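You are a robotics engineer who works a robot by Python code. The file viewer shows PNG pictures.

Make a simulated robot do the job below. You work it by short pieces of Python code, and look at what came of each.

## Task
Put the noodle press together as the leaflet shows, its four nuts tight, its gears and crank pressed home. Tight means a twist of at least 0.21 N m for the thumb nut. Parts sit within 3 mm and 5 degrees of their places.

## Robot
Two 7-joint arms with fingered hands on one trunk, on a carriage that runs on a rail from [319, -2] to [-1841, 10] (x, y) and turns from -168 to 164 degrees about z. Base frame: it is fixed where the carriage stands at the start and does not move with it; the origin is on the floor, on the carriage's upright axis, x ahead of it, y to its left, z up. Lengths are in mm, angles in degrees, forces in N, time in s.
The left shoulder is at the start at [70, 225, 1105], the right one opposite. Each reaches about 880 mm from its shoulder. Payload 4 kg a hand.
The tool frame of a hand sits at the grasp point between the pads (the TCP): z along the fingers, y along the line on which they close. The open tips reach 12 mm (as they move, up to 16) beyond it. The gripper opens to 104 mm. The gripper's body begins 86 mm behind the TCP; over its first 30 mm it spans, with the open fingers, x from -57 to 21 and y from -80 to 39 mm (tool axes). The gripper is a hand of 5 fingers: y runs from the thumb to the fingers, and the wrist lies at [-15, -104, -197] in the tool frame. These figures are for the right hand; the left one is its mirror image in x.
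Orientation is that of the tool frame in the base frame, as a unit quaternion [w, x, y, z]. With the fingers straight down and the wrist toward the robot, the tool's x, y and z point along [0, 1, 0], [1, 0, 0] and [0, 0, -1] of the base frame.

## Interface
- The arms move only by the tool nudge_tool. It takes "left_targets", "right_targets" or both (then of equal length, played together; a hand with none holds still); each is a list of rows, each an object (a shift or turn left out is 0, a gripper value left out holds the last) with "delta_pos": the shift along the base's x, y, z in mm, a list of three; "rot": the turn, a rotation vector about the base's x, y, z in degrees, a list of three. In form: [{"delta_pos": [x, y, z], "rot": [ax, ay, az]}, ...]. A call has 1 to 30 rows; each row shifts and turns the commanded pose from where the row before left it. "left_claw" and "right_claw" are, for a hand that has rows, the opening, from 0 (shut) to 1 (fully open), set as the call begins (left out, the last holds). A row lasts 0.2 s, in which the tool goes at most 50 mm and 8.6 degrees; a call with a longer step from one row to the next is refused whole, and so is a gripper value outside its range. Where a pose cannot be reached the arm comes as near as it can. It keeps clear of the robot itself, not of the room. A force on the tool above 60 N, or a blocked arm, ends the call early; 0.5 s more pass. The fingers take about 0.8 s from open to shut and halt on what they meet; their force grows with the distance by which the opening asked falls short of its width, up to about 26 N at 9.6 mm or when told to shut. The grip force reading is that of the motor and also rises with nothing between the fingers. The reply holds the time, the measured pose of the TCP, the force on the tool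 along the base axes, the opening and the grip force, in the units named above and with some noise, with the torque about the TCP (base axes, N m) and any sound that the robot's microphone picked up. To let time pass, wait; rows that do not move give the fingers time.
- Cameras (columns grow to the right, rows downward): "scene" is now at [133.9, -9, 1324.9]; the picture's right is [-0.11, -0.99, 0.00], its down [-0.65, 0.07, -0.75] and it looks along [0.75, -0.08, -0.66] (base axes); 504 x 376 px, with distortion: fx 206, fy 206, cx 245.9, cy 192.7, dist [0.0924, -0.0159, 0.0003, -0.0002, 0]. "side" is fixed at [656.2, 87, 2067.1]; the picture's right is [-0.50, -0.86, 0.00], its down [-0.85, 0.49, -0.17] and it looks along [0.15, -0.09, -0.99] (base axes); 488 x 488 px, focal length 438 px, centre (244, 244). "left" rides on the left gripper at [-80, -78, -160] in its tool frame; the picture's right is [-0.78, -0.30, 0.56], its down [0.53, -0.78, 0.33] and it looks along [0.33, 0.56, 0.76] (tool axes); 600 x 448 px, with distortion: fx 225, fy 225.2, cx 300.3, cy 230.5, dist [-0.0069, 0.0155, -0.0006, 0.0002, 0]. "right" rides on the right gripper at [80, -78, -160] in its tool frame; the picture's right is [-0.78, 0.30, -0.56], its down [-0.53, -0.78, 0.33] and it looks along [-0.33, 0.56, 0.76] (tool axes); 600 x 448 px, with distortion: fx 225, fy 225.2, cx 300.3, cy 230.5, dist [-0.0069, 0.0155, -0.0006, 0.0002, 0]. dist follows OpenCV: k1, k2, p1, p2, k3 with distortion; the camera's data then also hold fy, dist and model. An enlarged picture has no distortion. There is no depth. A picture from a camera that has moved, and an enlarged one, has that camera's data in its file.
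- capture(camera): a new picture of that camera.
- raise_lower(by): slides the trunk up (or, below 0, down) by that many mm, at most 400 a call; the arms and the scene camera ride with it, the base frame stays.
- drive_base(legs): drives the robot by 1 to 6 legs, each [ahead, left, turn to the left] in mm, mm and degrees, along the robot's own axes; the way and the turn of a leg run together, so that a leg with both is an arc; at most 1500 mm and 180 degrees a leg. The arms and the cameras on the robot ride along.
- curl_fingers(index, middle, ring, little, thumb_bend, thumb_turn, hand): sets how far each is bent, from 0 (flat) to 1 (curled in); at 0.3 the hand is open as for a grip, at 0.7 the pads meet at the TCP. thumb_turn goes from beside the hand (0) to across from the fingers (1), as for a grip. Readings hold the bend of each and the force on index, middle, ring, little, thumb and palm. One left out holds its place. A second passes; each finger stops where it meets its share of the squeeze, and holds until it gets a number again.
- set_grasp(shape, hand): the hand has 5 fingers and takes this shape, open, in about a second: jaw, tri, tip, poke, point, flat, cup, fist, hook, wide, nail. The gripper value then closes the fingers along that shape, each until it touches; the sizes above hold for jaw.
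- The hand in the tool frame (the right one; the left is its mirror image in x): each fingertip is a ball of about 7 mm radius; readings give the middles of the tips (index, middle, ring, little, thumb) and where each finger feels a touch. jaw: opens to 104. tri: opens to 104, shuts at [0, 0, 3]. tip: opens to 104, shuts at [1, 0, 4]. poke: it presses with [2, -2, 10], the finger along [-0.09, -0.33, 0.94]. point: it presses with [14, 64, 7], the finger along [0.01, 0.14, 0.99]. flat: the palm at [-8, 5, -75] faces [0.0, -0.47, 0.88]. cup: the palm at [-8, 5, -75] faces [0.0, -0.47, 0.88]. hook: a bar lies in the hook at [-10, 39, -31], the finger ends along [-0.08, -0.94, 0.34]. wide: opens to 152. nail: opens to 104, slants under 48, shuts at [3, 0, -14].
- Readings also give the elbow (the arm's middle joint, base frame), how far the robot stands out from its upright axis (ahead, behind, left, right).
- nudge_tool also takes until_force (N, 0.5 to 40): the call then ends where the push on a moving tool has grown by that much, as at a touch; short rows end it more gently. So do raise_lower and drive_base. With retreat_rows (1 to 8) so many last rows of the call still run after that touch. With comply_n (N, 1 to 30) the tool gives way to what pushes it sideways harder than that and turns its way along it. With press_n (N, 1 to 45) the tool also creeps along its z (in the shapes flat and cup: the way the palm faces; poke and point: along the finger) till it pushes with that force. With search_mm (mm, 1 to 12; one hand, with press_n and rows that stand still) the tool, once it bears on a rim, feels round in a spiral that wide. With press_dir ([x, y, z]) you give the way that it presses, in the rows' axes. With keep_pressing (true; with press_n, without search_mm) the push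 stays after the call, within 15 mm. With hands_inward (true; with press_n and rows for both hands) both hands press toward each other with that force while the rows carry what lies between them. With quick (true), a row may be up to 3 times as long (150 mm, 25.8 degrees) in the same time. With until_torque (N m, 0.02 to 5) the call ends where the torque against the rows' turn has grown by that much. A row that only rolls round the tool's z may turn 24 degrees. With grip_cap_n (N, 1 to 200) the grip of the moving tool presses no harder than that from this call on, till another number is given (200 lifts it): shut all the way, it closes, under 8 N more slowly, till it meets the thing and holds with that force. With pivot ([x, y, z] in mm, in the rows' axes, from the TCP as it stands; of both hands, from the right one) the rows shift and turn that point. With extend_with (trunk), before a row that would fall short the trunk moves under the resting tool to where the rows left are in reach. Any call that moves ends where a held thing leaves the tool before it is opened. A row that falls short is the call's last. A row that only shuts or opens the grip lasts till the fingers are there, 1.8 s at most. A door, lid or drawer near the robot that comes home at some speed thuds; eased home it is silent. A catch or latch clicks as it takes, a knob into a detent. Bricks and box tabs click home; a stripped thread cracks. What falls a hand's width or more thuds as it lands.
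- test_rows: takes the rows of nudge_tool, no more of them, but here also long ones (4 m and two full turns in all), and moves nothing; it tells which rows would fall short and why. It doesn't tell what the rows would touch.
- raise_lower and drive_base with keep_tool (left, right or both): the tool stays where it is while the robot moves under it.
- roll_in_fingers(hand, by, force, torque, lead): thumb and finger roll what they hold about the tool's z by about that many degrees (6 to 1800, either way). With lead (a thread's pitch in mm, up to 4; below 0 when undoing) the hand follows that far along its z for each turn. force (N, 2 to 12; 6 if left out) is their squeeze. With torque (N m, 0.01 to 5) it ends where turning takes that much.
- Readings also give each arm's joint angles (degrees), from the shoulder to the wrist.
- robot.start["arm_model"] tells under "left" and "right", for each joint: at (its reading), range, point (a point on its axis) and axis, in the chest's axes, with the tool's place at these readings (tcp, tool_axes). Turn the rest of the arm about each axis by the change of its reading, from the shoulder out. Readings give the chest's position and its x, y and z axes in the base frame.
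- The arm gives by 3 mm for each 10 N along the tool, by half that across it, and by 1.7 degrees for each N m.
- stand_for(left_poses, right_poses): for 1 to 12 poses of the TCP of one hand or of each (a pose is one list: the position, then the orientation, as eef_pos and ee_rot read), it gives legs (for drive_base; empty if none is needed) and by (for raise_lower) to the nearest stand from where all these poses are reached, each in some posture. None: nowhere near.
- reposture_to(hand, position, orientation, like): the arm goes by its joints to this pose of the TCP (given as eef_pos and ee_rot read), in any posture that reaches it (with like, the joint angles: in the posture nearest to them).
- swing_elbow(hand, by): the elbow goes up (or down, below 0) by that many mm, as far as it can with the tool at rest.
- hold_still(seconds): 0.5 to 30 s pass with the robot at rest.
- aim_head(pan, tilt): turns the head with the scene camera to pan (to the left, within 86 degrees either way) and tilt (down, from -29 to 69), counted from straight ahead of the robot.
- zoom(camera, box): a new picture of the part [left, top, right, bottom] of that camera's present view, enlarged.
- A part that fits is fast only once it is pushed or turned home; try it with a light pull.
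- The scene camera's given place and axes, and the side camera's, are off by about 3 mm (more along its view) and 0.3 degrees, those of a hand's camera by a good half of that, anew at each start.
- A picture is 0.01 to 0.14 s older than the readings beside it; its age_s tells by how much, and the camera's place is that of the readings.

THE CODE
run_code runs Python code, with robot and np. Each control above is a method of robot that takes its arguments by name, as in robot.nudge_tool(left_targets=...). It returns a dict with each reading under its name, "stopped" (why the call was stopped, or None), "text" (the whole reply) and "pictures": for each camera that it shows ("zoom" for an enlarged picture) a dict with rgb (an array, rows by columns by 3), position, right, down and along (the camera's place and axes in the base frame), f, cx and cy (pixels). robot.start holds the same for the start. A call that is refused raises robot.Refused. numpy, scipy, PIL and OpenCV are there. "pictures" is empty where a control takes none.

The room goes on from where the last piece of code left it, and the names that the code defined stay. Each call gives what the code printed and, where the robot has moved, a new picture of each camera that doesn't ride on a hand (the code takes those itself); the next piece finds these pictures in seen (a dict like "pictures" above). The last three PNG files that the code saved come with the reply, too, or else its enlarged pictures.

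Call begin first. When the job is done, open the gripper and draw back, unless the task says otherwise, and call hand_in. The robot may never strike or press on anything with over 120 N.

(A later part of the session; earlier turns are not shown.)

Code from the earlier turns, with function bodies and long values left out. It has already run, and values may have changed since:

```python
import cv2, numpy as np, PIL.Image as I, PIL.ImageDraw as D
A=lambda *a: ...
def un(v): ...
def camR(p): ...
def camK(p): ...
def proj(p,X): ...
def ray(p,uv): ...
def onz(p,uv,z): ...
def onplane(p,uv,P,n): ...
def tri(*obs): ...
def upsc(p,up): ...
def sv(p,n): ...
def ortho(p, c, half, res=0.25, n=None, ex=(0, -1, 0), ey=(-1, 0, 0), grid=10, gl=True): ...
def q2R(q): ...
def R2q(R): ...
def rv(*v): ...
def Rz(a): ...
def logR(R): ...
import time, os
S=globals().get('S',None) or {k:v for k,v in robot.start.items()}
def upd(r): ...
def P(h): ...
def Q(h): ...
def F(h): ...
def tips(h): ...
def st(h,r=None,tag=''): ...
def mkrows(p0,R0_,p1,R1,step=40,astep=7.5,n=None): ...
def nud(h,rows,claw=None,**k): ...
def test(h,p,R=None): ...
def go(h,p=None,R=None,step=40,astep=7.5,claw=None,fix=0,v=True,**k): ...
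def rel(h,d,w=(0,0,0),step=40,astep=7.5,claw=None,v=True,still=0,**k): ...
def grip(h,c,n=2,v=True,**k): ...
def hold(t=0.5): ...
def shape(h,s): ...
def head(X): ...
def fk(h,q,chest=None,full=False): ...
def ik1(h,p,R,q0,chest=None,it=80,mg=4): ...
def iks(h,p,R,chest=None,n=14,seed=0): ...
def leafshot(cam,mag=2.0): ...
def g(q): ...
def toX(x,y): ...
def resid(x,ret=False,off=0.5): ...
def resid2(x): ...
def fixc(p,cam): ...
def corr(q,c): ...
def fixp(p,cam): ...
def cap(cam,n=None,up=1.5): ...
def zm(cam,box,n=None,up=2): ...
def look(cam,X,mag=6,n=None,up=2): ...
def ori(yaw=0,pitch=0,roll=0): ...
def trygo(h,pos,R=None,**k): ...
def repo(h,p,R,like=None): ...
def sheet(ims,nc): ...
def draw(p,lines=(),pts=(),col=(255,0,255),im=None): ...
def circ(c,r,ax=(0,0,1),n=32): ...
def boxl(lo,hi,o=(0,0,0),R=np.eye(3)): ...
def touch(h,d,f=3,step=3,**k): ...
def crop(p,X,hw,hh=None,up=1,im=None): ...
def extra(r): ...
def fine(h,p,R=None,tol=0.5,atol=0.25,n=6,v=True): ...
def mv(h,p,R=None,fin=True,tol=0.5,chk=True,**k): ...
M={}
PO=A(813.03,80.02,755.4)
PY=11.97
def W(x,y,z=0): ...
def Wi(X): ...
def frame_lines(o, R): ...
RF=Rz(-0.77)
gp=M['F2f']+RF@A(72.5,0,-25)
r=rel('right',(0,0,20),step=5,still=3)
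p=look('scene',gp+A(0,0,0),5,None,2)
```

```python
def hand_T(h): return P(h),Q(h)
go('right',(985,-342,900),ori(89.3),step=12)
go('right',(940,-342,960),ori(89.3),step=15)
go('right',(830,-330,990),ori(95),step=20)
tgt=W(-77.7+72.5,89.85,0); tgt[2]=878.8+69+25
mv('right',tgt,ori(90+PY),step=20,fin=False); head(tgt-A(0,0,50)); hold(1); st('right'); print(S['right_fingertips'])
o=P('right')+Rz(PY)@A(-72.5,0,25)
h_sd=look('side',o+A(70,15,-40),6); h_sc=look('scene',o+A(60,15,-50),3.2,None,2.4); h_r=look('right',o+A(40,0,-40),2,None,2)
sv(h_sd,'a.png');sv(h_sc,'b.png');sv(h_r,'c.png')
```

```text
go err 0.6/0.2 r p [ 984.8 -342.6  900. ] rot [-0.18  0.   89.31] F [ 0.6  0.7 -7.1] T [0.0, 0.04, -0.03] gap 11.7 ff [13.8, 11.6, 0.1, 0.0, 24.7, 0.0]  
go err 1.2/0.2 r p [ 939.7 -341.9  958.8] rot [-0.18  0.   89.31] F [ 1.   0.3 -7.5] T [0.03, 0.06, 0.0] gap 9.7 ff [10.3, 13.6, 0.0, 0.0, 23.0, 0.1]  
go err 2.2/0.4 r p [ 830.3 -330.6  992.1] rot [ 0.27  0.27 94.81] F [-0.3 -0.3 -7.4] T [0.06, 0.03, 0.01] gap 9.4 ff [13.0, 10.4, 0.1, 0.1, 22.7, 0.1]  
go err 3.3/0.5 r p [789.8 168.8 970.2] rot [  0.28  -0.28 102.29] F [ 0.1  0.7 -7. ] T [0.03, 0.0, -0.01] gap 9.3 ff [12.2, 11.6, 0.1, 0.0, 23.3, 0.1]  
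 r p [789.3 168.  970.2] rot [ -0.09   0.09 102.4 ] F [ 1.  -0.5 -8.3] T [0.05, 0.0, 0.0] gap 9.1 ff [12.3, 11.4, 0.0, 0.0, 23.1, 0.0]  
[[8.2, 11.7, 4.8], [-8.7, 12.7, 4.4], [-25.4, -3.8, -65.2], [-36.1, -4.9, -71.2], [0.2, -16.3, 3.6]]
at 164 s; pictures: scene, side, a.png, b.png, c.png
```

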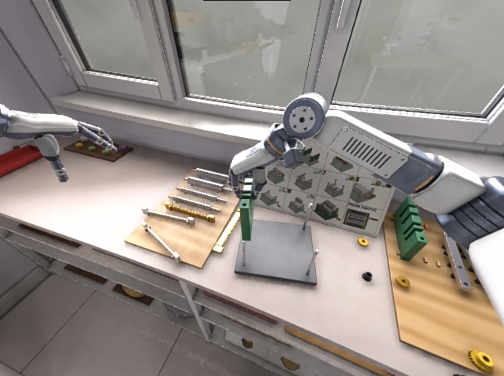

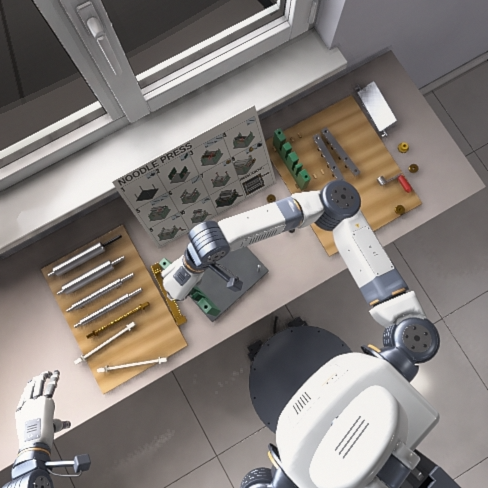

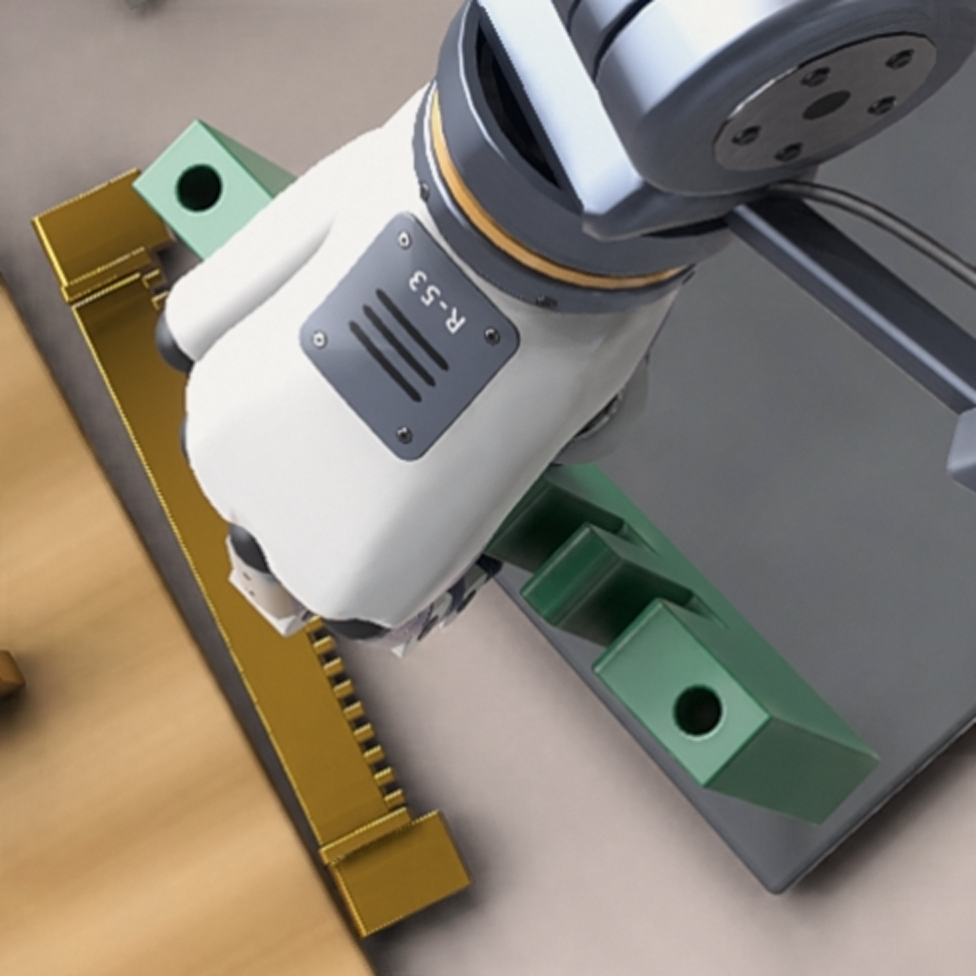

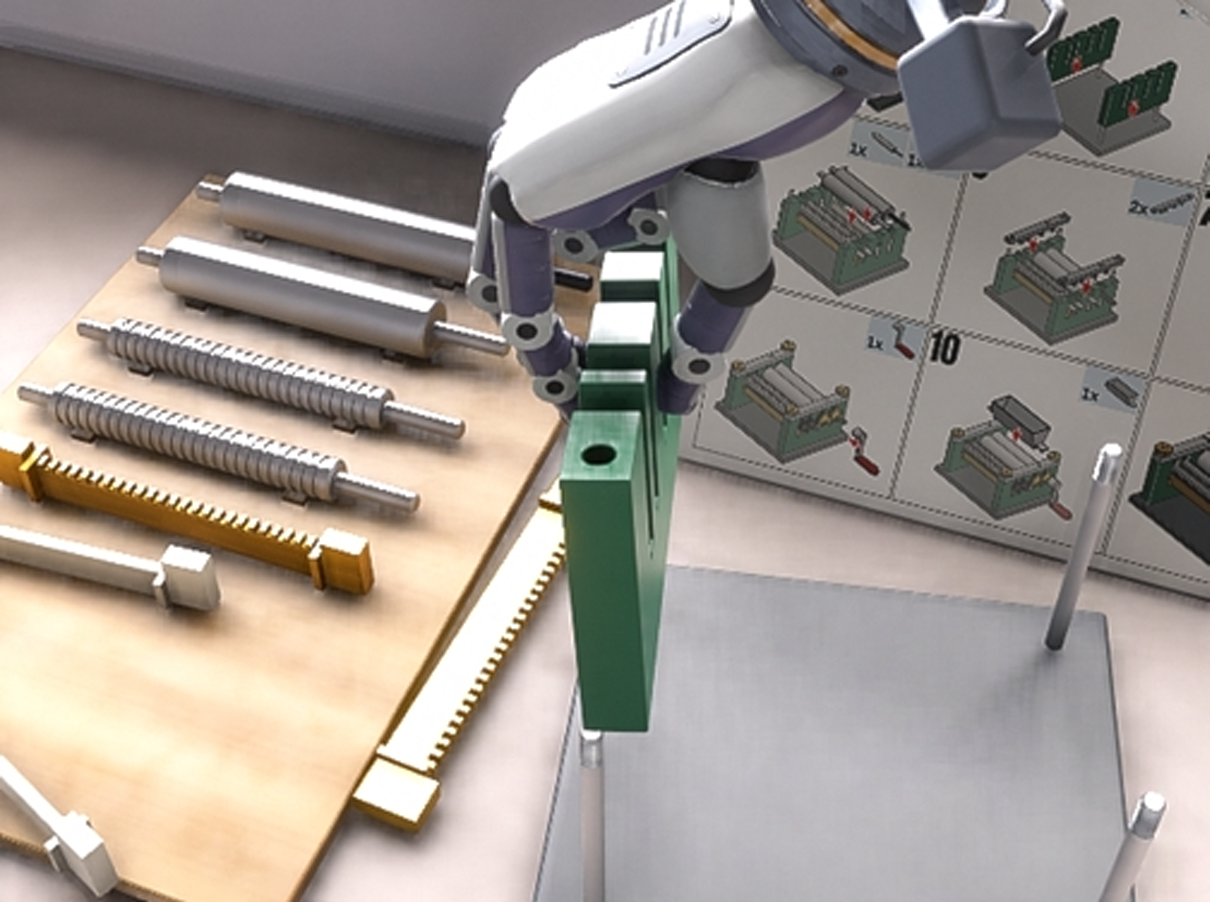

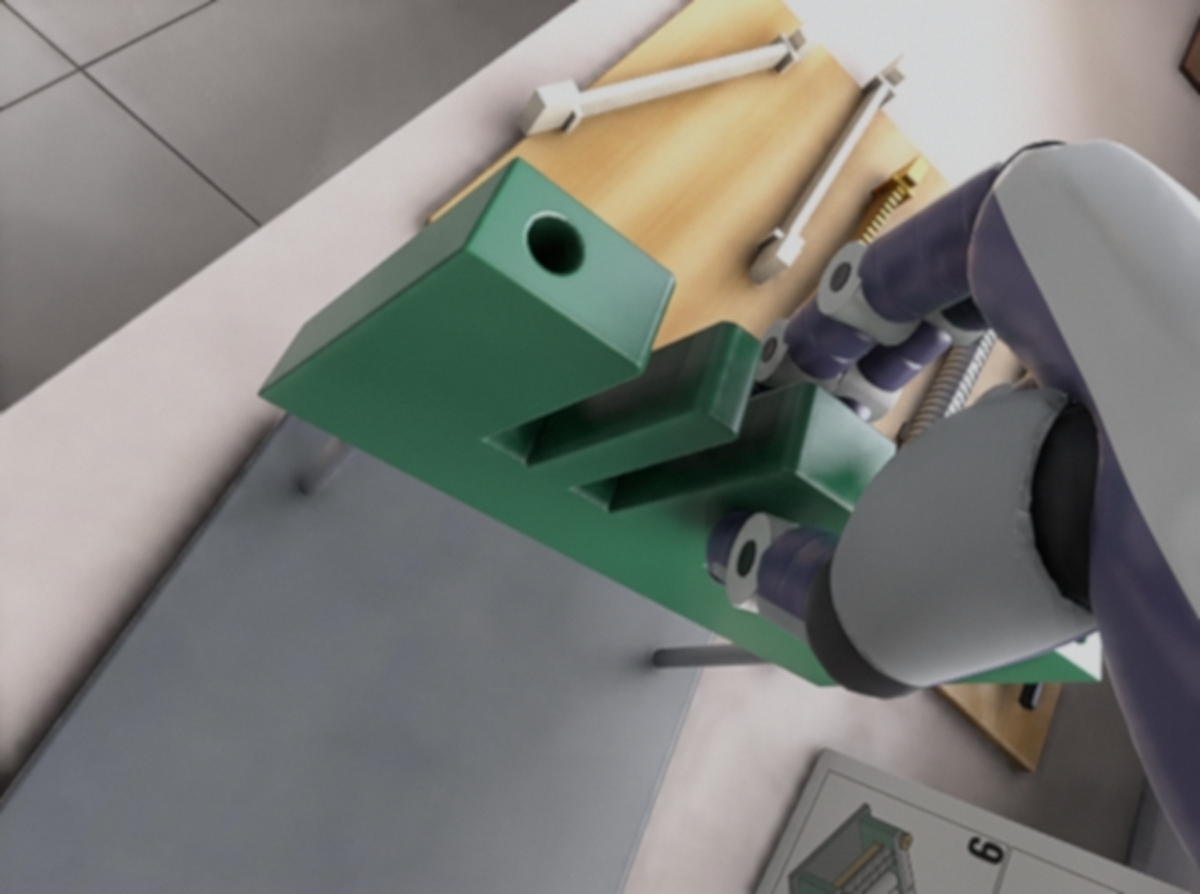

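```python
src5=r'''
from scipy.optimize import least_squares
def fitpose(obs,o0,Ri,v=True,wr=0.0,wp=0.0):
    # obs: (picture, model point, pixel)
    def f(x):
        R=rv(x[3:])@Ri; o=A(o0)+x[:3]; E=[]
        for p,m,uv in obs:
            X=o+R@A(m); E.append((proj(p,X)-A(uv))*np.linalg.norm(X-p['position'])/p['f'])
        return np.r_[np.concatenate(E),x[:3]*wp,x[3:]*wr]
    s=least_squares(f,np.zeros(6)); R=rv(s.x[3:])@Ri; o=A(o0)+s.x[:3]
    if v: print('fit d',s.x,'res',np.linalg.norm(s.fun[:-6].reshape(-1,2),axis=1).round(1))
    return o,R
def inhand(h,o,R): return (Q(h).T@(A(o)-P(h)),Q(h).T@R)
def partpose(h,G): return P(h)+Q(h)@G[0],Q(h)@G[1]
def handfor(G,o,R):
    Rh=R@G[1].T; return A(o)-Rh@G[0],Rh
'''
open('lib5.py','w').write(src5); exec(src5)
obs=[(h_sd,(0,0,0),(698,710)),(h_sd,(155.4,0,0),(199,188)),(h_sd,(-11.8,9.6,0),(705,788)),(h_sd,(-11.8,-9.6,0),(771,718)),(h_sd,(-11.8,-9.6,-94),(881,758)),(h_sd,(-11.8,9.6,-94),(818,826)),(h_sd,(167.3,-9.6,0),(198,119)),(h_sd,(167.3,9.6,0),(132,186)),
(h_sc,(0,0,0),(598,455)),(h_sc,(-11.8,9.6,0),(559,477)),(h_sc,(-11.8,-9.6,0),(634,480)),(h_sc,(-11.8,-9.6,-94),(649,732)),(h_sc,(-11.8,9.6,-94),(582,728)),
(h_r,(0,0,0),(555,243)),(h_r,(-11.8,9.6,0),(518,156)),(h_r,(-11.8,-9.6,0),(467,250)),(h_r,(-11.8,-9.6,-94),(259,395)),(h_r,(167.3,-9.6,0),(1102,682)),(h_r,(167.3,-9.6,-94),(820,686))]
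o1,R1=fitpose(obs,o,Rz(PY)); G=inhand('right',o1,R1)
print(Wi(o1),logR(Rz(-PY)@R1), Wi(o1+R1@A(0,0,-94)),Wi(o1+R1@A(155.4,0,-94)))
print(fitpose(obs[13:],o,Rz(PY))[0]-o1)
```

```text
fit d [ 5.79 -2.57 10.74 -6.54  9.14  3.16] res [0.1 0.3 0.4 0.2 0.9 0.1 0.7 0.6 0.7 0.2 1.2 1.  0.3 0.8 0.5 0.8 1.2 0.1 0.4]
[-72.33  87.27 250.54] [-4.5  10.3   3.16] [-88.92  79.47 158.34] [ 63.75  86.88 130.25]
fit d [ 5.88 -1.66 10.08 -6.51  9.1   2.94] res [0.6 0.1 0.4 0.2 0.2 0.2]
[ 0.08  0.91 -0.65]
at 164 s; pictures: none, as the robot has not moved
```

```python
print('TCP in frame',-G[1].T@G[0])
rel('right',(0,0,15),step=8)
hp,hR=handfor(G,W(-77.7,89.85,123.4+94+25),Rz(PY))
mv('right',hp,hR,step=10,astep=2.5,tol=.8)
hold(1)
def fview(o,R,n='a.png'):
    a=look('side',o+R@A(70,0,-40),6,None,1.3); b=look('scene',o+R@A(40,0,-60),4,None,1.6); c=look('right',o+R@A(40,0,-40),2,None,1.4)
    L=frame_lines(o,R); sv(sheet([draw(q,L) for q in (a,b,c)],2),n); return a,b,c
v1=fview(*partpose('right',G))
hold(10)
v2=fview(*partpose('right',G),'b.png')
```

```text
TCP in frame [ 72.81   2.15 -22.86]
rel r p [789.9 167.9 985.6] rot [ -0.09   0.09 102.4 ] F [-0.2  0.6 -7.3] T [0.01, 0.01, -0.01] gap 9.1 ff [12.3, 11.3, 0.0, 0.1, 23.0, 0.0]  
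fine 4 err [-0.57  0.19 -0.24]/0.14 r p [788.6 169.2 974.7] rot [ -3.69 -12.17  98.87] F [-0.8 -0.4 -7.1] T [0.02, 0.01, 0.01] gap 9.1 ff [12.2, 11.5, 0.0, 0.0, 23.6, 0.0]
at 180 s; pictures: scene, side, a.png, b.png
```

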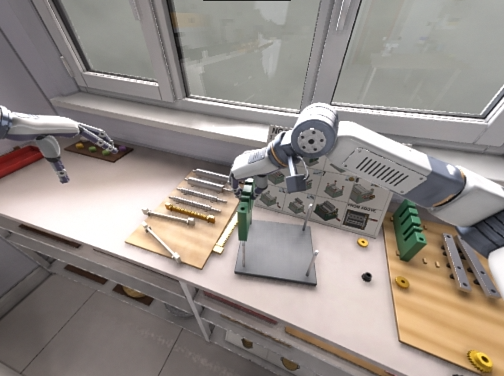

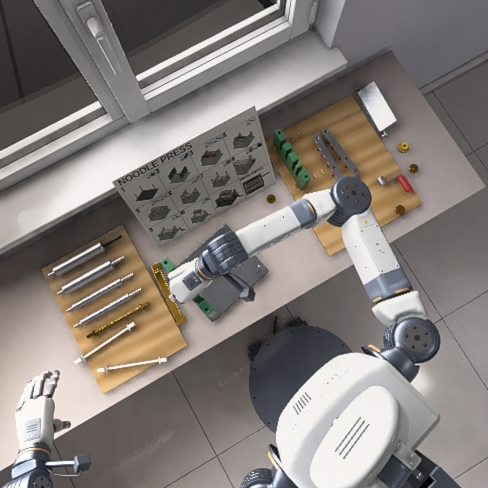

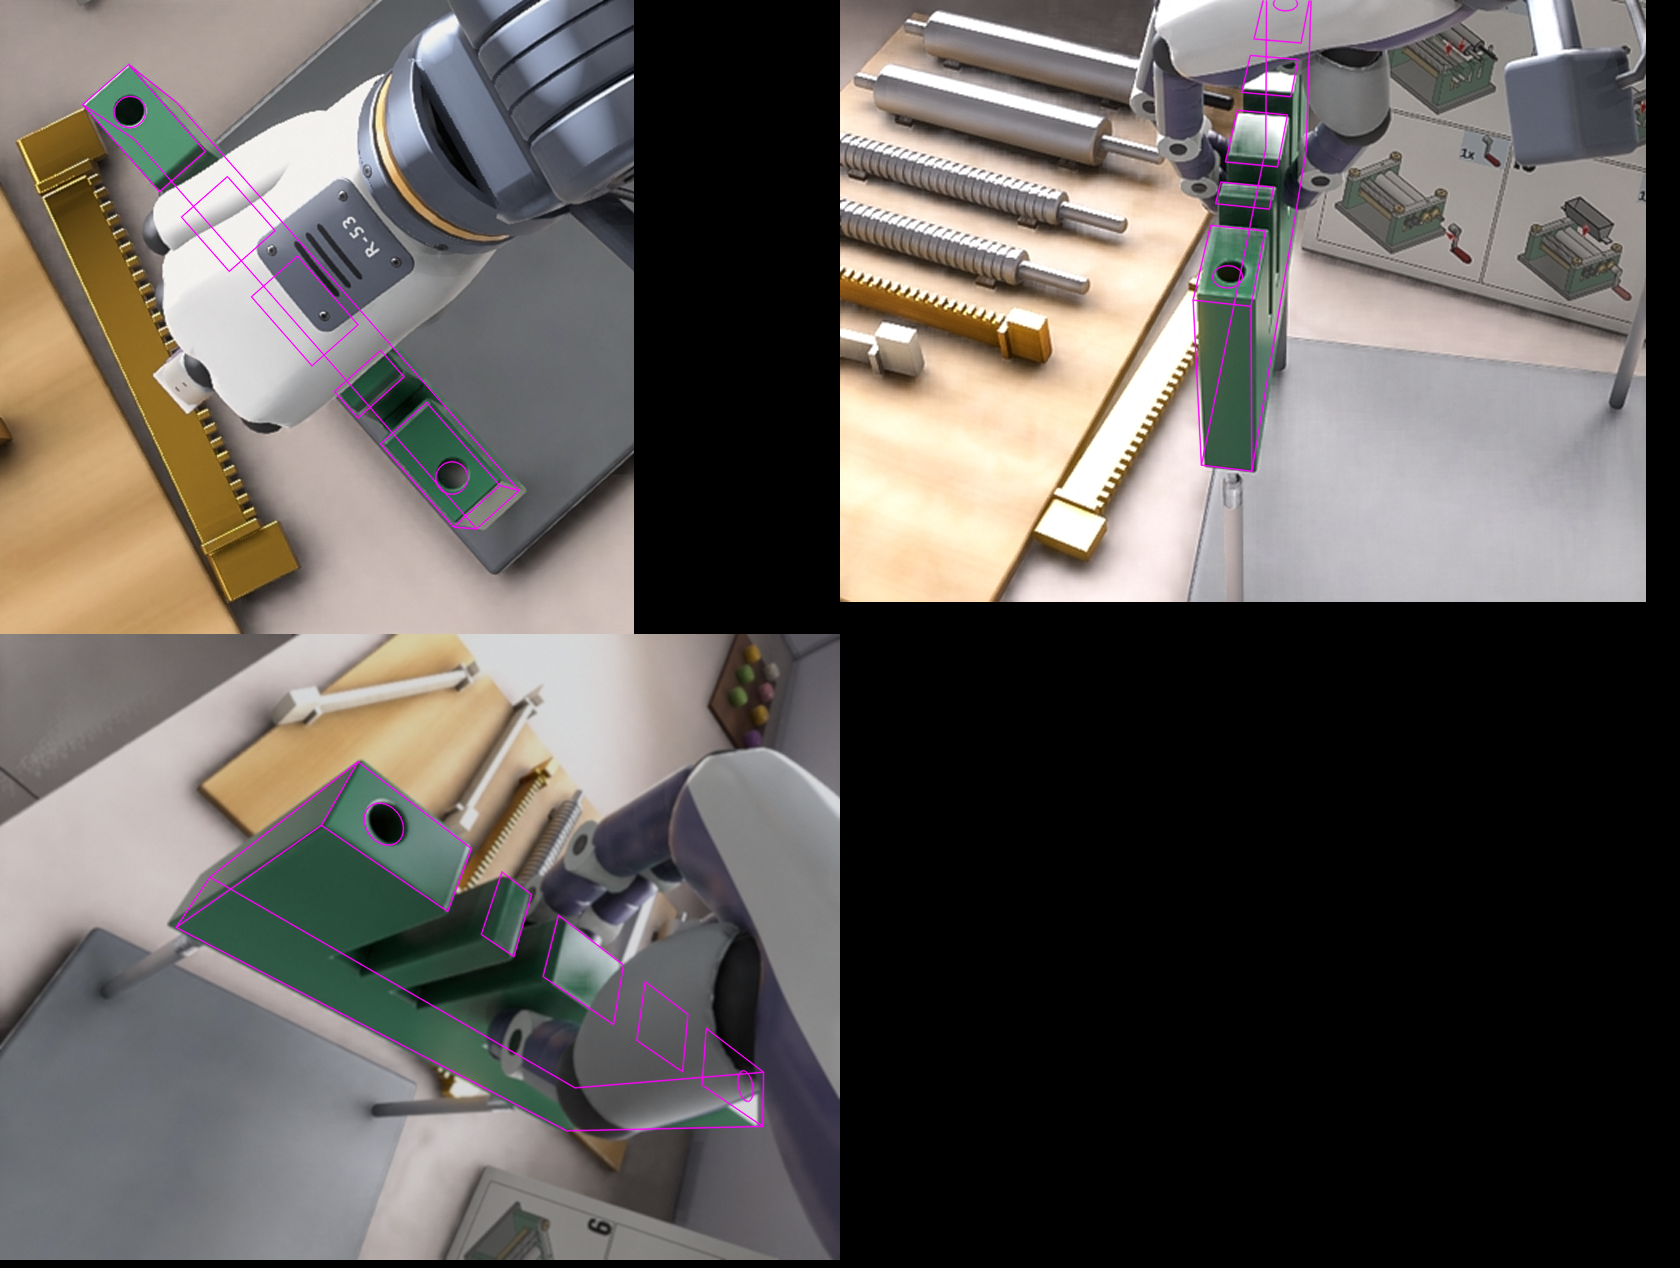

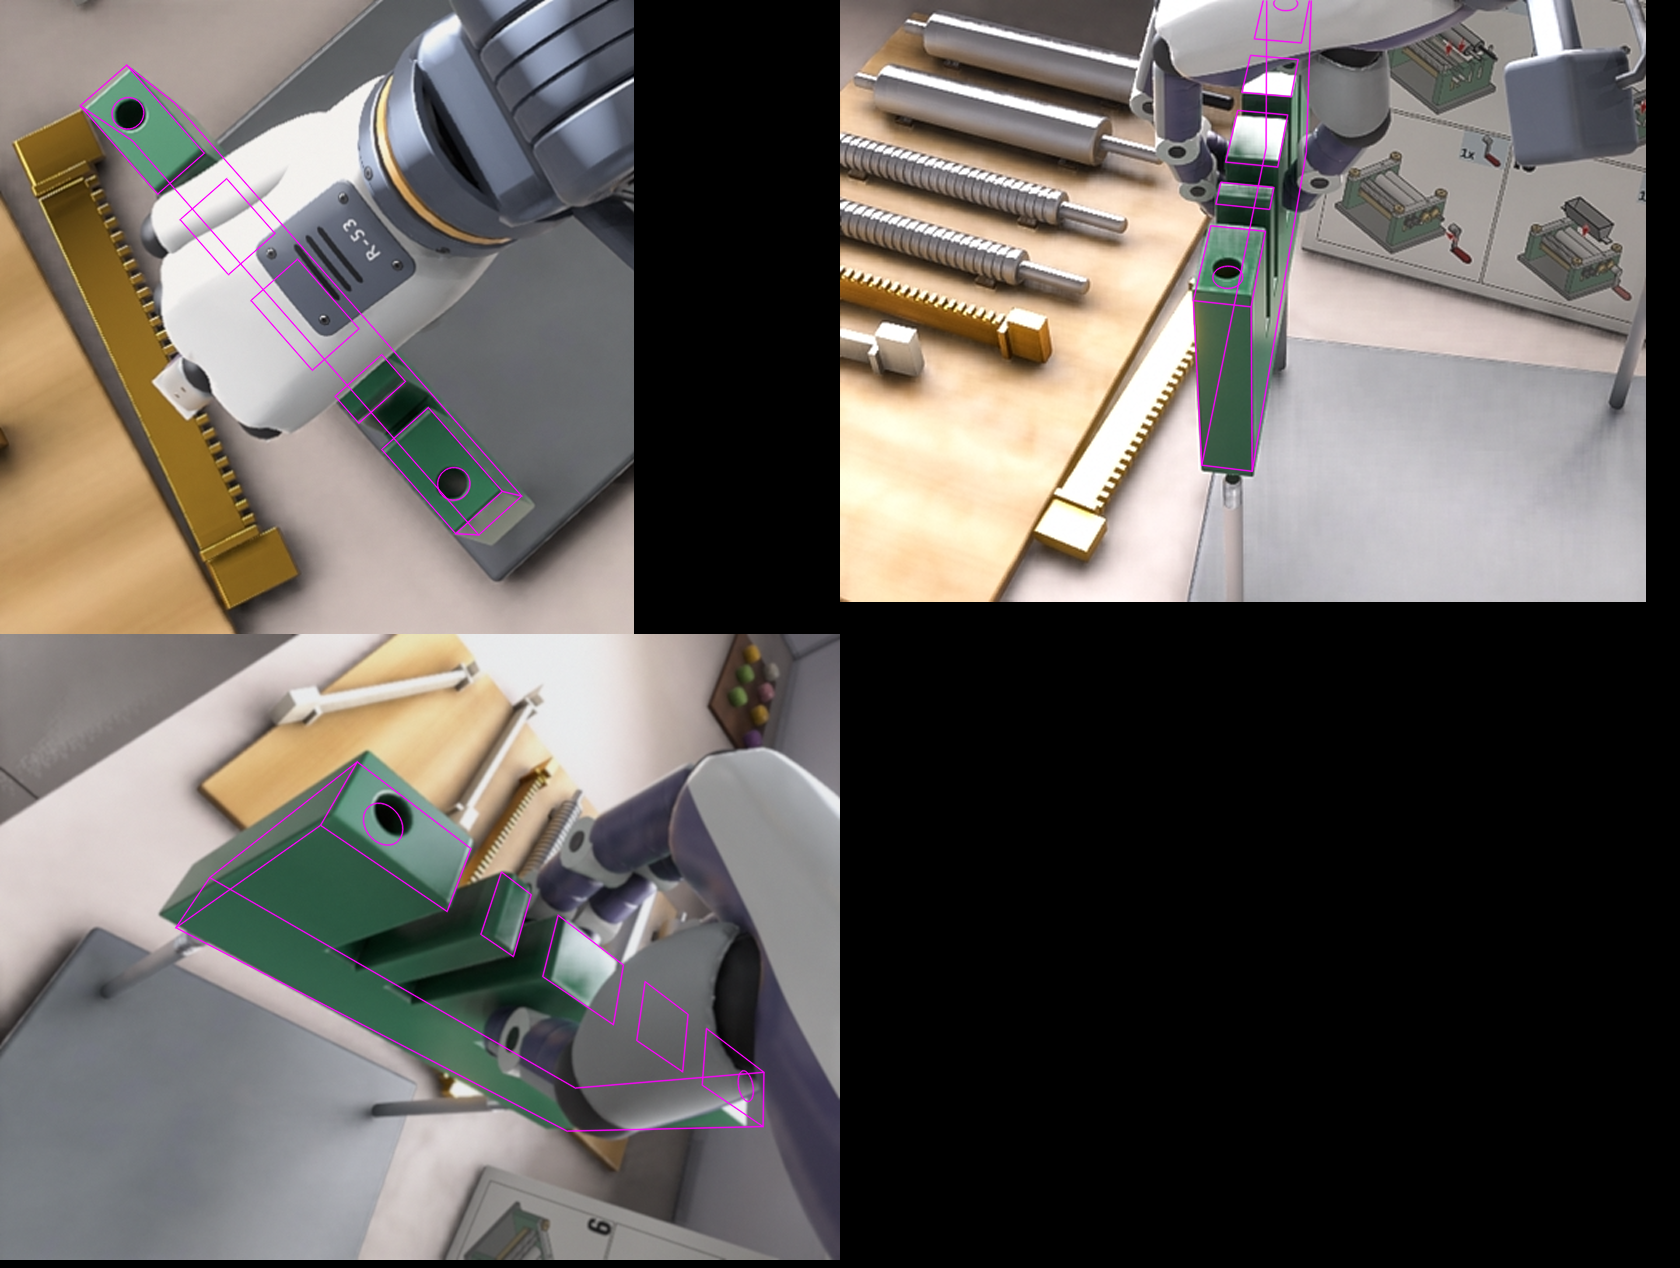

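```python
src6=r'''
from scipy.ndimage import map_coordinates, gaussian_filter1d
def sil_box(lo,hi,campos_m,sp=4):
    # silhouette samples of a box in model coords: point, direction, box centre
    lo=A(lo);hi=A(hi);out=[]
    for ax in range(3):
        a,b=[i for i in range(3) if i!=ax]
        for sa in(0,1):
            for sb in(0,1):
                va=(lo,hi)[sa][a];vb=(lo,hi)[sb][b]
                fa=(campos_m[a]-va)*(2*sa-1)>0; fb=(campos_m[b]-vb)*(2*sb-1)>0
                if fa==fb: continue
                n=max(2,int((hi[ax]-lo[ax])/sp))
                for t in np.linspace(lo[ax]+1.5,hi[ax]-1.5,n):
                    m=np.zeros(3);m[ax]=t;m[a]=va;m[b]=vb; d=np.zeros(3);d[ax]=1
                    nn=np.zeros(3);nn[a]=2*sa-1;nn[b]=2*sb-1
                    out.append((m,d,nn))
    return out
def green(p):
    im=np.asarray(p['rgb']).astype('float32'); return (im[...,1]-im[...,0])/(im[...,1]+im[...,0]+20)
def track(ps,silf,feat,o,R,thr=0.08,rngs=(7,3,1.5),v=True,wr=0.02,wp=0.02):
    Fs=[feat(p) for p in ps]; o=A(o)
    for rng in rngs:
        data=[]
        for p,Fm in zip(ps,Fs):
            sm=silf(R.T@(p['position']-o))
            if not sm: continue
            m=A([s[0] for s in sm]);d=A([s[1] for s in sm]);nn=A([s[2] for s in sm])
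            X=o+m@R.T; uv=proj(p,X); t=proj(p,X+d@R.T*.5)-uv; t/=np.linalg.norm(t,axis=1)[:,None]+1e-9
            n=np.c_[-t[:,1],t[:,0]]; sg=np.sign(((proj(p,X+nn@R.T*.5)-uv)*n).sum(1)); n*=sg[:,None]
            sc=p['f']/((X-p['position'])@p['along']); s=np.arange(-rng-1,rng+1.01,.2)
            pp=uv[:,None,:]+n[:,None,:]*(s[None,:,None]*sc[:,None,None])
            pr=map_coordinates(Fm,[pp[...,1],pp[...,0]],order=1,cval=np.nan)
            ok=~np.isnan(pr).any(1); pr=np.nan_to_num(pr); g=-gaussian_filter1d(pr,2,axis=1,order=1)
            k=g[:,5:-5].argmax(1)+5; ii=np.arange(len(k))
            ins=pr[ii,k-5];outs=pr[ii,k+5]
            ok&=(ins>thr)&(outs<thr)&(ins-outs>thr)&(k>5)&(k<len(s)-6)
            data.append((p,m[ok],(uv+n*(s[k]*sc)[:,None])[ok],n[ok],sc[ok]))
        def f(x):
            R2=rv(x[3:])@R; return np.r_[np.concatenate([((proj(p,o+x[:3]+m@R2.T)-u)*n).sum(1)/sc for p,m,u,n,sc in data if len(m)]),x[:3]*wp,x[3:]*wr]
        s_=least_squares(f,np.zeros(6),loss='cauchy',f_scale=rng/4,max_nfev=12); o=o+s_.x[:3]; R=rv(s_.x[3:])@R
    if v: print('trk n',[len(d[1]) for d in data],'mad %.2f'%np.median(np.abs(s_.fun)))
    return o,R
def fsil(c):
    L=sil_box((-11.8,-9.6,-94),(167.3,9.6,0),c)
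    return [s for s in L if s[0][2]<-1 or s[0][0]<21 or s[0][0]>131 or 57<s[0][0]<83 or 97<s[0][0]<117]
'''
open('lib6.py','w').write(src6); exec(src6)
o,R=partpose('right',G)
for v in (v1,v2):
    t=time.time(); o2,R2=track(v,fsil,green,o,R); print(time.time()-t,Wi(o2),logR(Rz(-PY)@R2),Wi(o2+R2@A(0,0,-94)),Wi(o2+R2@A(155.4,0,-94)))
sv(sheet([draw(q,frame_lines(o2,R2)) for q in v2],2)[::2,::2],'a.png')
```

```text
trk n [41, 37, 72] mad 0.40
0.21523046493530273 [-68.43  90.56 242.88] [-0.73  3.02  0.97] [-73.37  89.33 149.02] [ 81.79  91.92 140.81]
trk n [44, 46, 61] mad 0.18
0.1964716911315918 [-77.38  90.27 248.22] [-1.04  3.89  0.12] [-83.75  88.55 154.45] [ 71.29  88.77 143.92]
at 180 s; pictures: a.png
```

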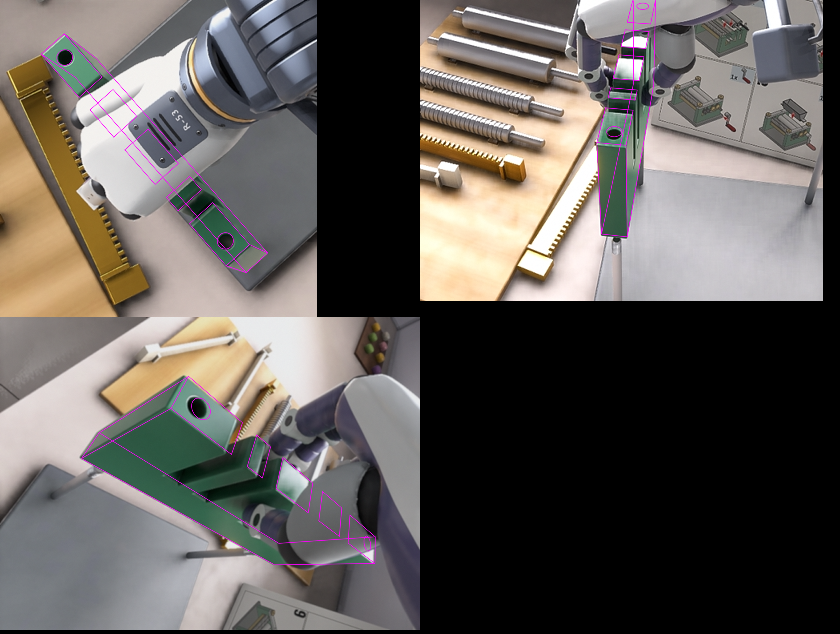

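```python
src6b=r'''
def fsil(c):
    L=sil_box((-11.8,-9.6,-94),(167.3,9.6,0),c)
    L=[s for s in L if s[0][2]<-1 or s[0][0]<21 or s[0][0]>131 or 57<s[0][0]<83 or 97<s[0][0]<117]
    if c[2]>50:
      for x in(0,155.4):
        for a in np.linspace(0,2*np.pi,20,endpoint=False):
            u=A(np.cos(a),np.sin(a),0); L.append((A(x,0,0)+4.8*u,A(-u[1],u[0],0),-u))
    return L
def green(p):
    im=np.asarray(p['rgb']).astype('float32'); return (im[...,1]-im[...,0])/(im[...,1]+im[...,0]+50)
'''
open('lib6.py','a').write(src6b); exec(src6b)
for v in (v1,v2):
  for rn in [(5,2.5,1.5),(3,2,1.2)]:
    t=time.time(); o2,R2=track(v,fsil,green,o,R,thr=.05,rngs=rn,wp=.1,wr=.05); print(time.time()-t,Wi(o2),logR(Rz(-PY)@R2),Wi(o2+R2@A(0,0,-94)),Wi(o2+R2@A(155.4,0,-94)))
```

```text
trk n [56, 73, 77] mad 0.19
0.14377546310424805 [-78.29  88.98 246.06] [-0.5  1.6  0.5] [-80.91  88.14 152.11] [ 74.42  89.48 147.76]
trk n [54, 68, 77] mad 0.16
0.1380932331085205 [-78.33  89.04 246.15] [-0.55  1.5   0.47] [-80.78  88.13 152.18] [ 74.56  89.37 148.12]
trk n [50, 67, 81] mad 0.17
0.15682291984558105 [-78.66  90.31 247.93] [-1.04  3.55  0.  ] [-84.47  88.6  154.12] [ 70.63  88.52 144.51]
trk n [53, 66, 82] mad 0.18
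0.14471197128295898 [-78.68  90.33 248.  ] [-1.09  3.47  0.01] [-84.38  88.54 154.19] [ 70.74  88.48 144.78]
at 180 s; pictures: none, as the robot has not moved
```

```python
def fmeas(rn=(5,2.5,1.3)):
    global G,lastv
    o,R=partpose('right',G)
    lastv=[look('side',o+R@A(70,0,-40),6,None,1),look('scene',o+R@A(40,0,-60),4,None,1),look('right',o+R@A(40,0,-40),2,None,1)]
    o,R=track(lastv,fsil,green,o,R,thr=.05,rngs=rn,wp=.1,wr=.05); G=inhand('right',o,R)
    a,b=Wi(o+R@A(0,0,-94)),Wi(o+R@A(155.4,0,-94)); print(' t',S['t'],'rot',logR(Rz(-PY)@R),'holes',a,b)
    return o,R,a,b
def falign(side,zb,n=5,tol=0.8):
    for i in range(n):
        o,R,a,b=fmeas()
        ea=a-A(-77.7,side*89.85,zb); eb=b-A(77.7,side*89.85,zb)
        if max(np.linalg.norm(ea[:2]),np.linalg.norm(eb[:2]))<tol and abs(ea[2]-eb[2])<3 and abs(ea[2])<4 and abs(logR(Rz(-PY)@R)[0])<.8: return True
        hp,hR=handfor(G,W(-77.7,side*89.85,zb+94),Rz(PY))
        if np.linalg.norm(hp-P('right'))>5 or np.linalg.norm(logR(hR@Q('right').T))>1.5: go('right',hp,hR,step=10,astep=2,v=False)
        else: nud('right',[{'delta_pos':((hp-P('right'))*.85).tolist(),'rot':(logR(hR@Q('right').T)*.85).tolist()},{}])
    return False
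G=inhand('right',o2,R2)
ok=falign(1,129,7)
if ok:
    r=touch('right',(0,0,-18),4,1.5); fmeas()
sv(sheet([draw(upsc(q,1.3),frame_lines(*partpose('right',G))) for q in lastv[1:]],2),'a.png')
```

```text
trk n [49, 65, 82] mad 0.18
 t 179.9 rot [-1.06  3.5  -0.  ] holes [-84.44  88.56 154.31] [ 70.67  88.47 144.82]
trk n [66, 84, 75] mad 0.24
 t 180.9 rot [-0.    0.64 -0.02] holes [-77.95  89.32 129.29] [ 77.44  89.28 127.55]
touch r p [789.9 169.  937.3] rot [ -4.71 -15.78  98.66] F [ 0.4  0.4 -7.4] T [-0.03, 0.03, 0.0] gap 9.4 ff [10.0, 13.4, 0.1, 0.0, 23.6, 0.0]  
trk n [62, 81, 73] mad 0.22
 t 183.7 rot [-0.12  0.55  0.8 ] holes [-78.98  89.   112.8 ] [ 76.39  91.18 111.31]
at 184 s; pictures: scene, side, a.png
```

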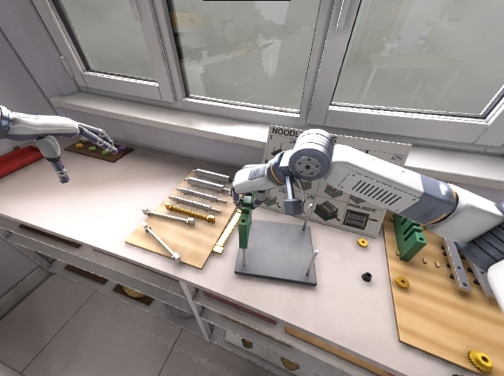

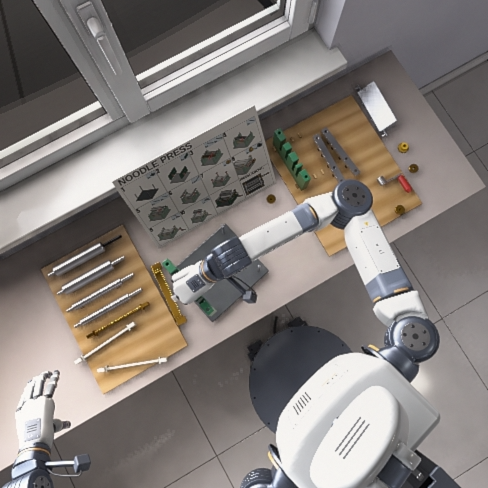

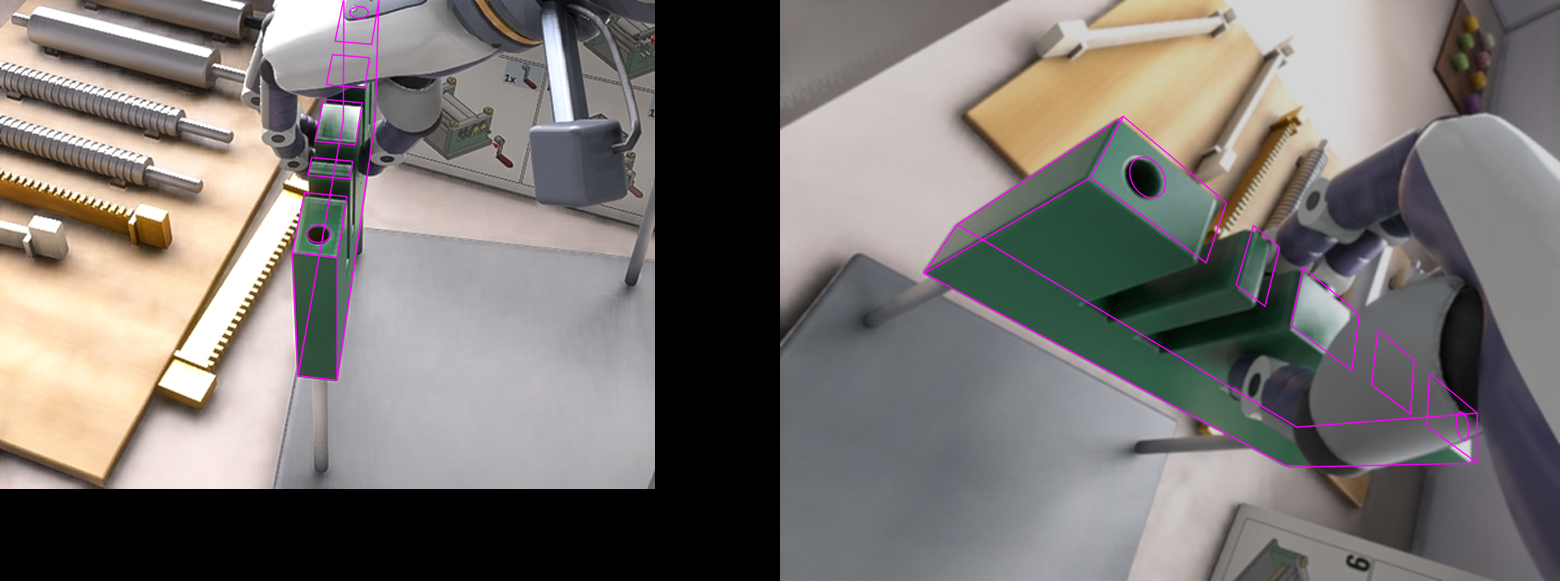

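```python
r=touch('right',(0,0,-60),6,4)
if not r['stopped']: r=touch('right',(0,0,-58),8,3)
fmeas()
```

```text
touch r p [789.1 169.1 933.4] rot [ -4.8  -15.87  98.65] F [-2.6 -1.2 -5.5] T [-0.04, -0.01, 0.01] gap 10.0 ff [10.1, 13.9, 0.1, 0.1, 24.3, 0.0] STOP stopped in row 3 (right hand): the force on the tool changed by as much as was asked; the commanded pose now lies on the row's line, as far along as the tool got 
trk n [74, 83, 72] mad 0.20
 t 184.9 rot [-0.52 -2.2   0.51] holes [-75.9   89.23 104.94] [ 79.38  90.64 110.89]
at 185 s; pictures: scene, side, 318_zoom.png, 320_zoom.png, 322_zoom.png
```

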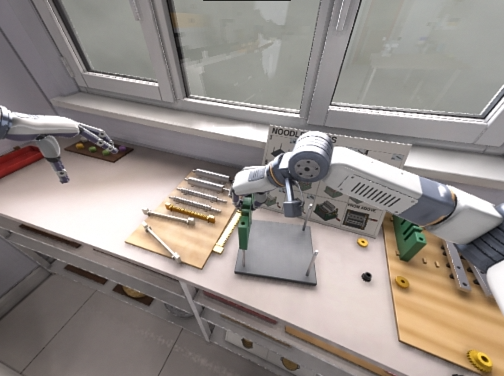

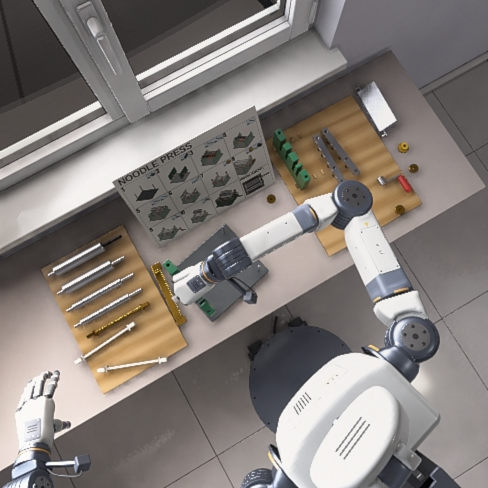

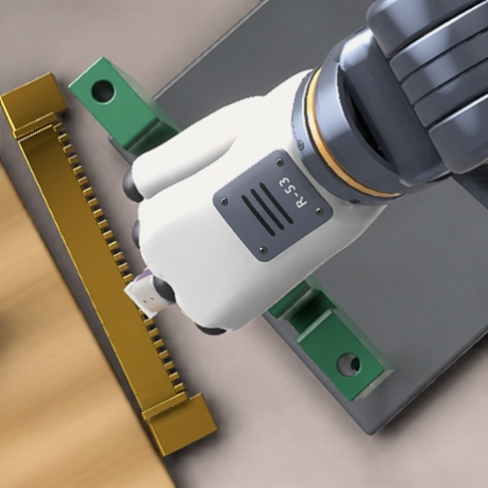

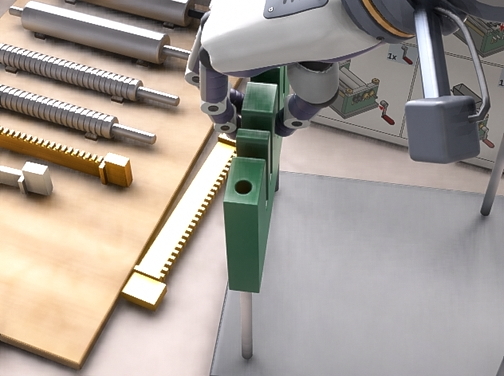

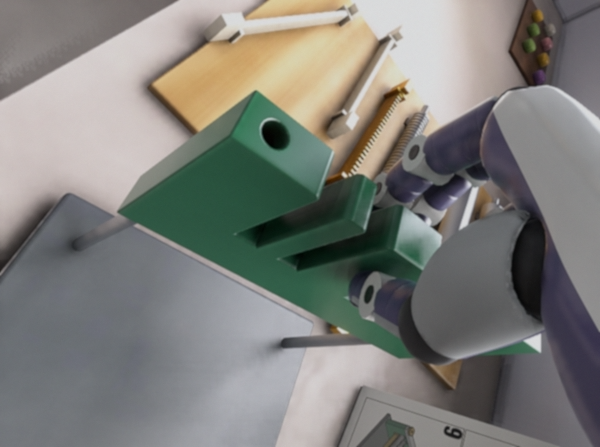

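```python
ok=falign(1,114,4,0.7)
r=touch('right',(0,0,-14),5,1.5); fmeas()
sv(draw(lastv[2],frame_lines(*partpose('right',G)))[::2,::2],'a.png')
```

```text
trk n [84, 81, 70] mad 0.26
 t 184.9 rot [-0.56 -2.67  0.46] holes [-75.11  89.26 104.39] [ 80.12  90.54 111.63]
trk n [70, 80, 71] mad 0.22
 t 185.5 rot [1.05 2.09 0.46] holes [-78.54  89.05 118.01] [ 76.75  90.36 112.35]
trk n [64, 80, 74] mad 0.24
 t 186.4 rot [-0.32  0.57  0.47] holes [-78.98  89.28 113.47] [ 76.41  90.55 111.91]
trk n [67, 73, 71] mad 0.22
 t 187.0 rot [-0.2   0.28 -0.12] holes [-78.51  89.75 115.82] [ 76.89  89.43 115.06]
touch r p [793.4 169.1 932.3] rot [ -5.33 -15.63  97.27] F [ 2.3  0.8 -4.2] T [0.04, 0.08, -0.01] gap 10.3 ff [11.9, 13.0, 0.1, 0.0, 24.8, 0.0] STOP stopped in row 8 (right hand): the force on the tool changed by as much as was asked; the commanded pose now lies on the row's line, as far along as the tool got 
trk n [69, 77, 78] mad 0.27
 t 189.6 rot [0.19 2.92 0.42] holes [-78.59  88.9  110.03] [ 76.61  90.05 102.12]
at 190 s; pictures: scene, side, a.png
```

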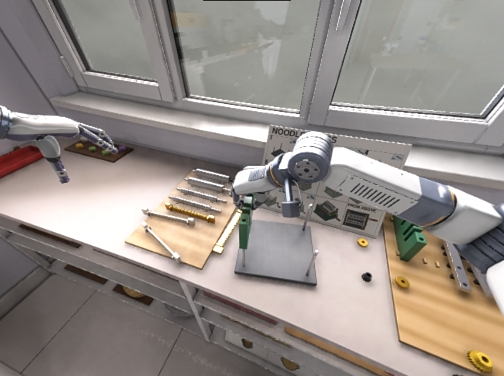

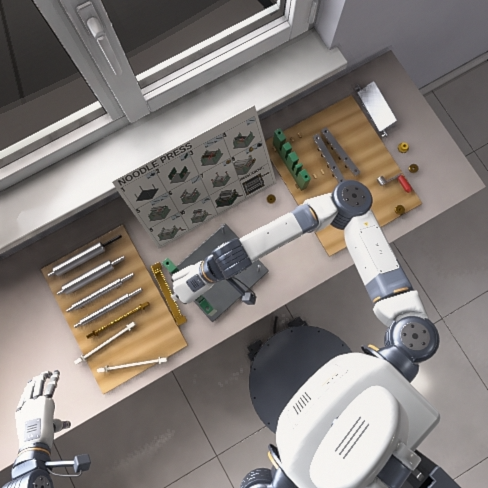

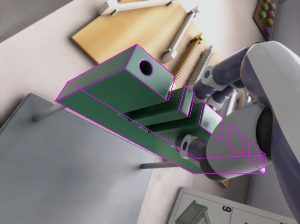

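```python
def quiet_png(): sv(np.zeros((8,8,3)),'z.png')
o,R=partpose('right',G)
R2=Rz(PY)@rv(0,1.5,-0.3); o2=W(-77.4,90.4,110.5)+R2@A(0,0,94)
hp,hR=handfor(G,o2,R2); print(hp-P('right'),logR(hR@Q('right').T))
go('right',hp,hR,step=1,astep=.5); fmeas()
r=touch('right',(0,0,-10),4,1.5); fmeas(); quiet_png()
```

```text
[-0.62  0.66  2.37] [ 0.1  -1.43 -0.72]
go err 3.1/0.5 r p [789.7 169.5 934.8] rot [ -6.07 -16.92  96.72] F [-0.8 -0.5 -7.7] T [-0.02, 0.04, 0.06] gap 10.3 ff [11.2, 13.1, 0.0, 0.0, 24.8, 0.0]  
trk n [67, 69, 73] mad 0.28
 t 190.6 rot [-0.37 -0.17  0.14] holes [-77.87  90.43 108.56] [ 77.53  90.81 109.03]
touch r p [792.2 169.3 924.4] rot [ -5.97 -17.    96.6 ] F [-0.3 -1.  -8. ] T [-0.02, 0.04, 0.03] gap 10.3 ff [11.5, 13.0, 0.0, 0.0, 24.8, 0.0]  
trk n [71, 81, 75] mad 0.14
 t 192.4 rot [-0.29  0.79 -0.28] holes [-77.96  90.31  98.7 ] [77.42 89.55 96.55]
at 192 s; pictures: scene, side, z.png
```

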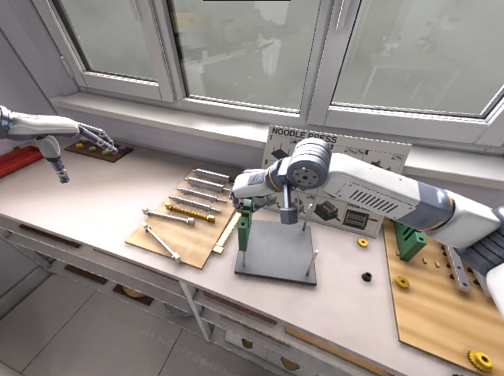

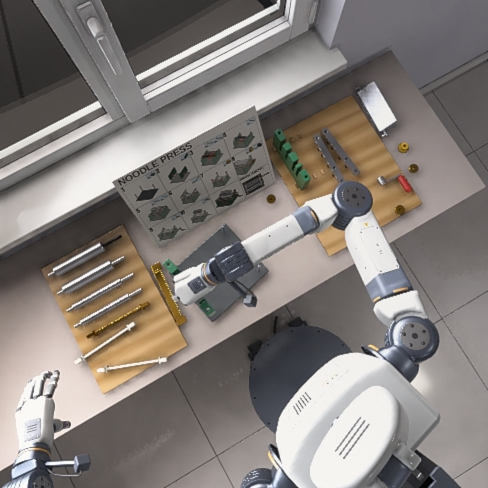

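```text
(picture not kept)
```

```python
r=touch('right',(0,0,-55),7,4)
if not r['stopped']: r=touch('right',(0,0,-48),9,3)
fmeas(); quiet_png()
```

```text
touch r p [791.2 169.  869.8] rot [ -6.16 -17.01  96.83] F [ 0.2 -1.9 -7.4] T [-0.05, 0.03, 0.08] gap 10.2 ff [11.0, 12.8, 0.0, 0.1, 24.9, 0.0]  
touch r p [791.2 170.7 829.9] rot [ -6.07 -17.28  96.81] F [-0.4 -2.  -4.4] T [-0.04, -0.01, 0.04] gap 10.3 ff [11.2, 13.3, 0.1, 0.0, 25.4, 0.0] STOP stopped in row 16 (right hand): the force on the tool changed by as much as was asked; the commanded pose now lies on the row's line, as far along as the tool got 
trk n [98, 74, 69] mad 0.15
 t 199.5 rot [-0.13  0.51  0.08] holes [-77.62  90.48   0.89] [77.77 90.71 -0.51]
at 199 s; pictures: scene, side, z.png
```

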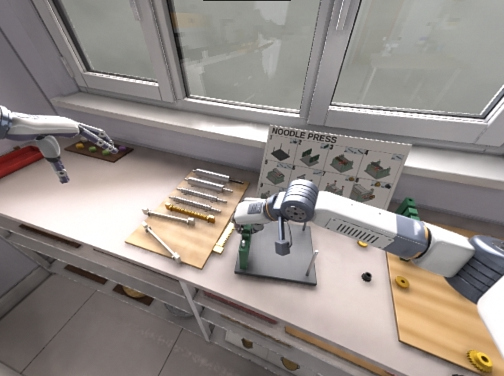

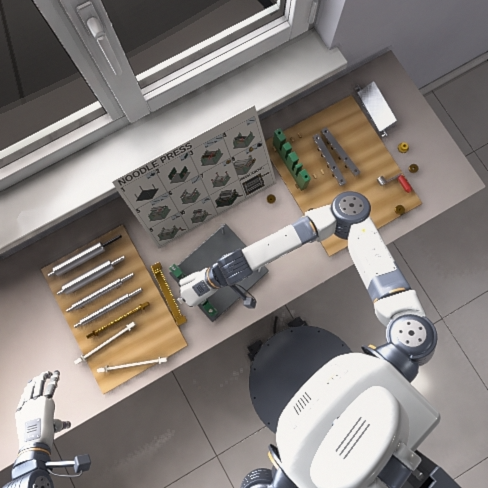

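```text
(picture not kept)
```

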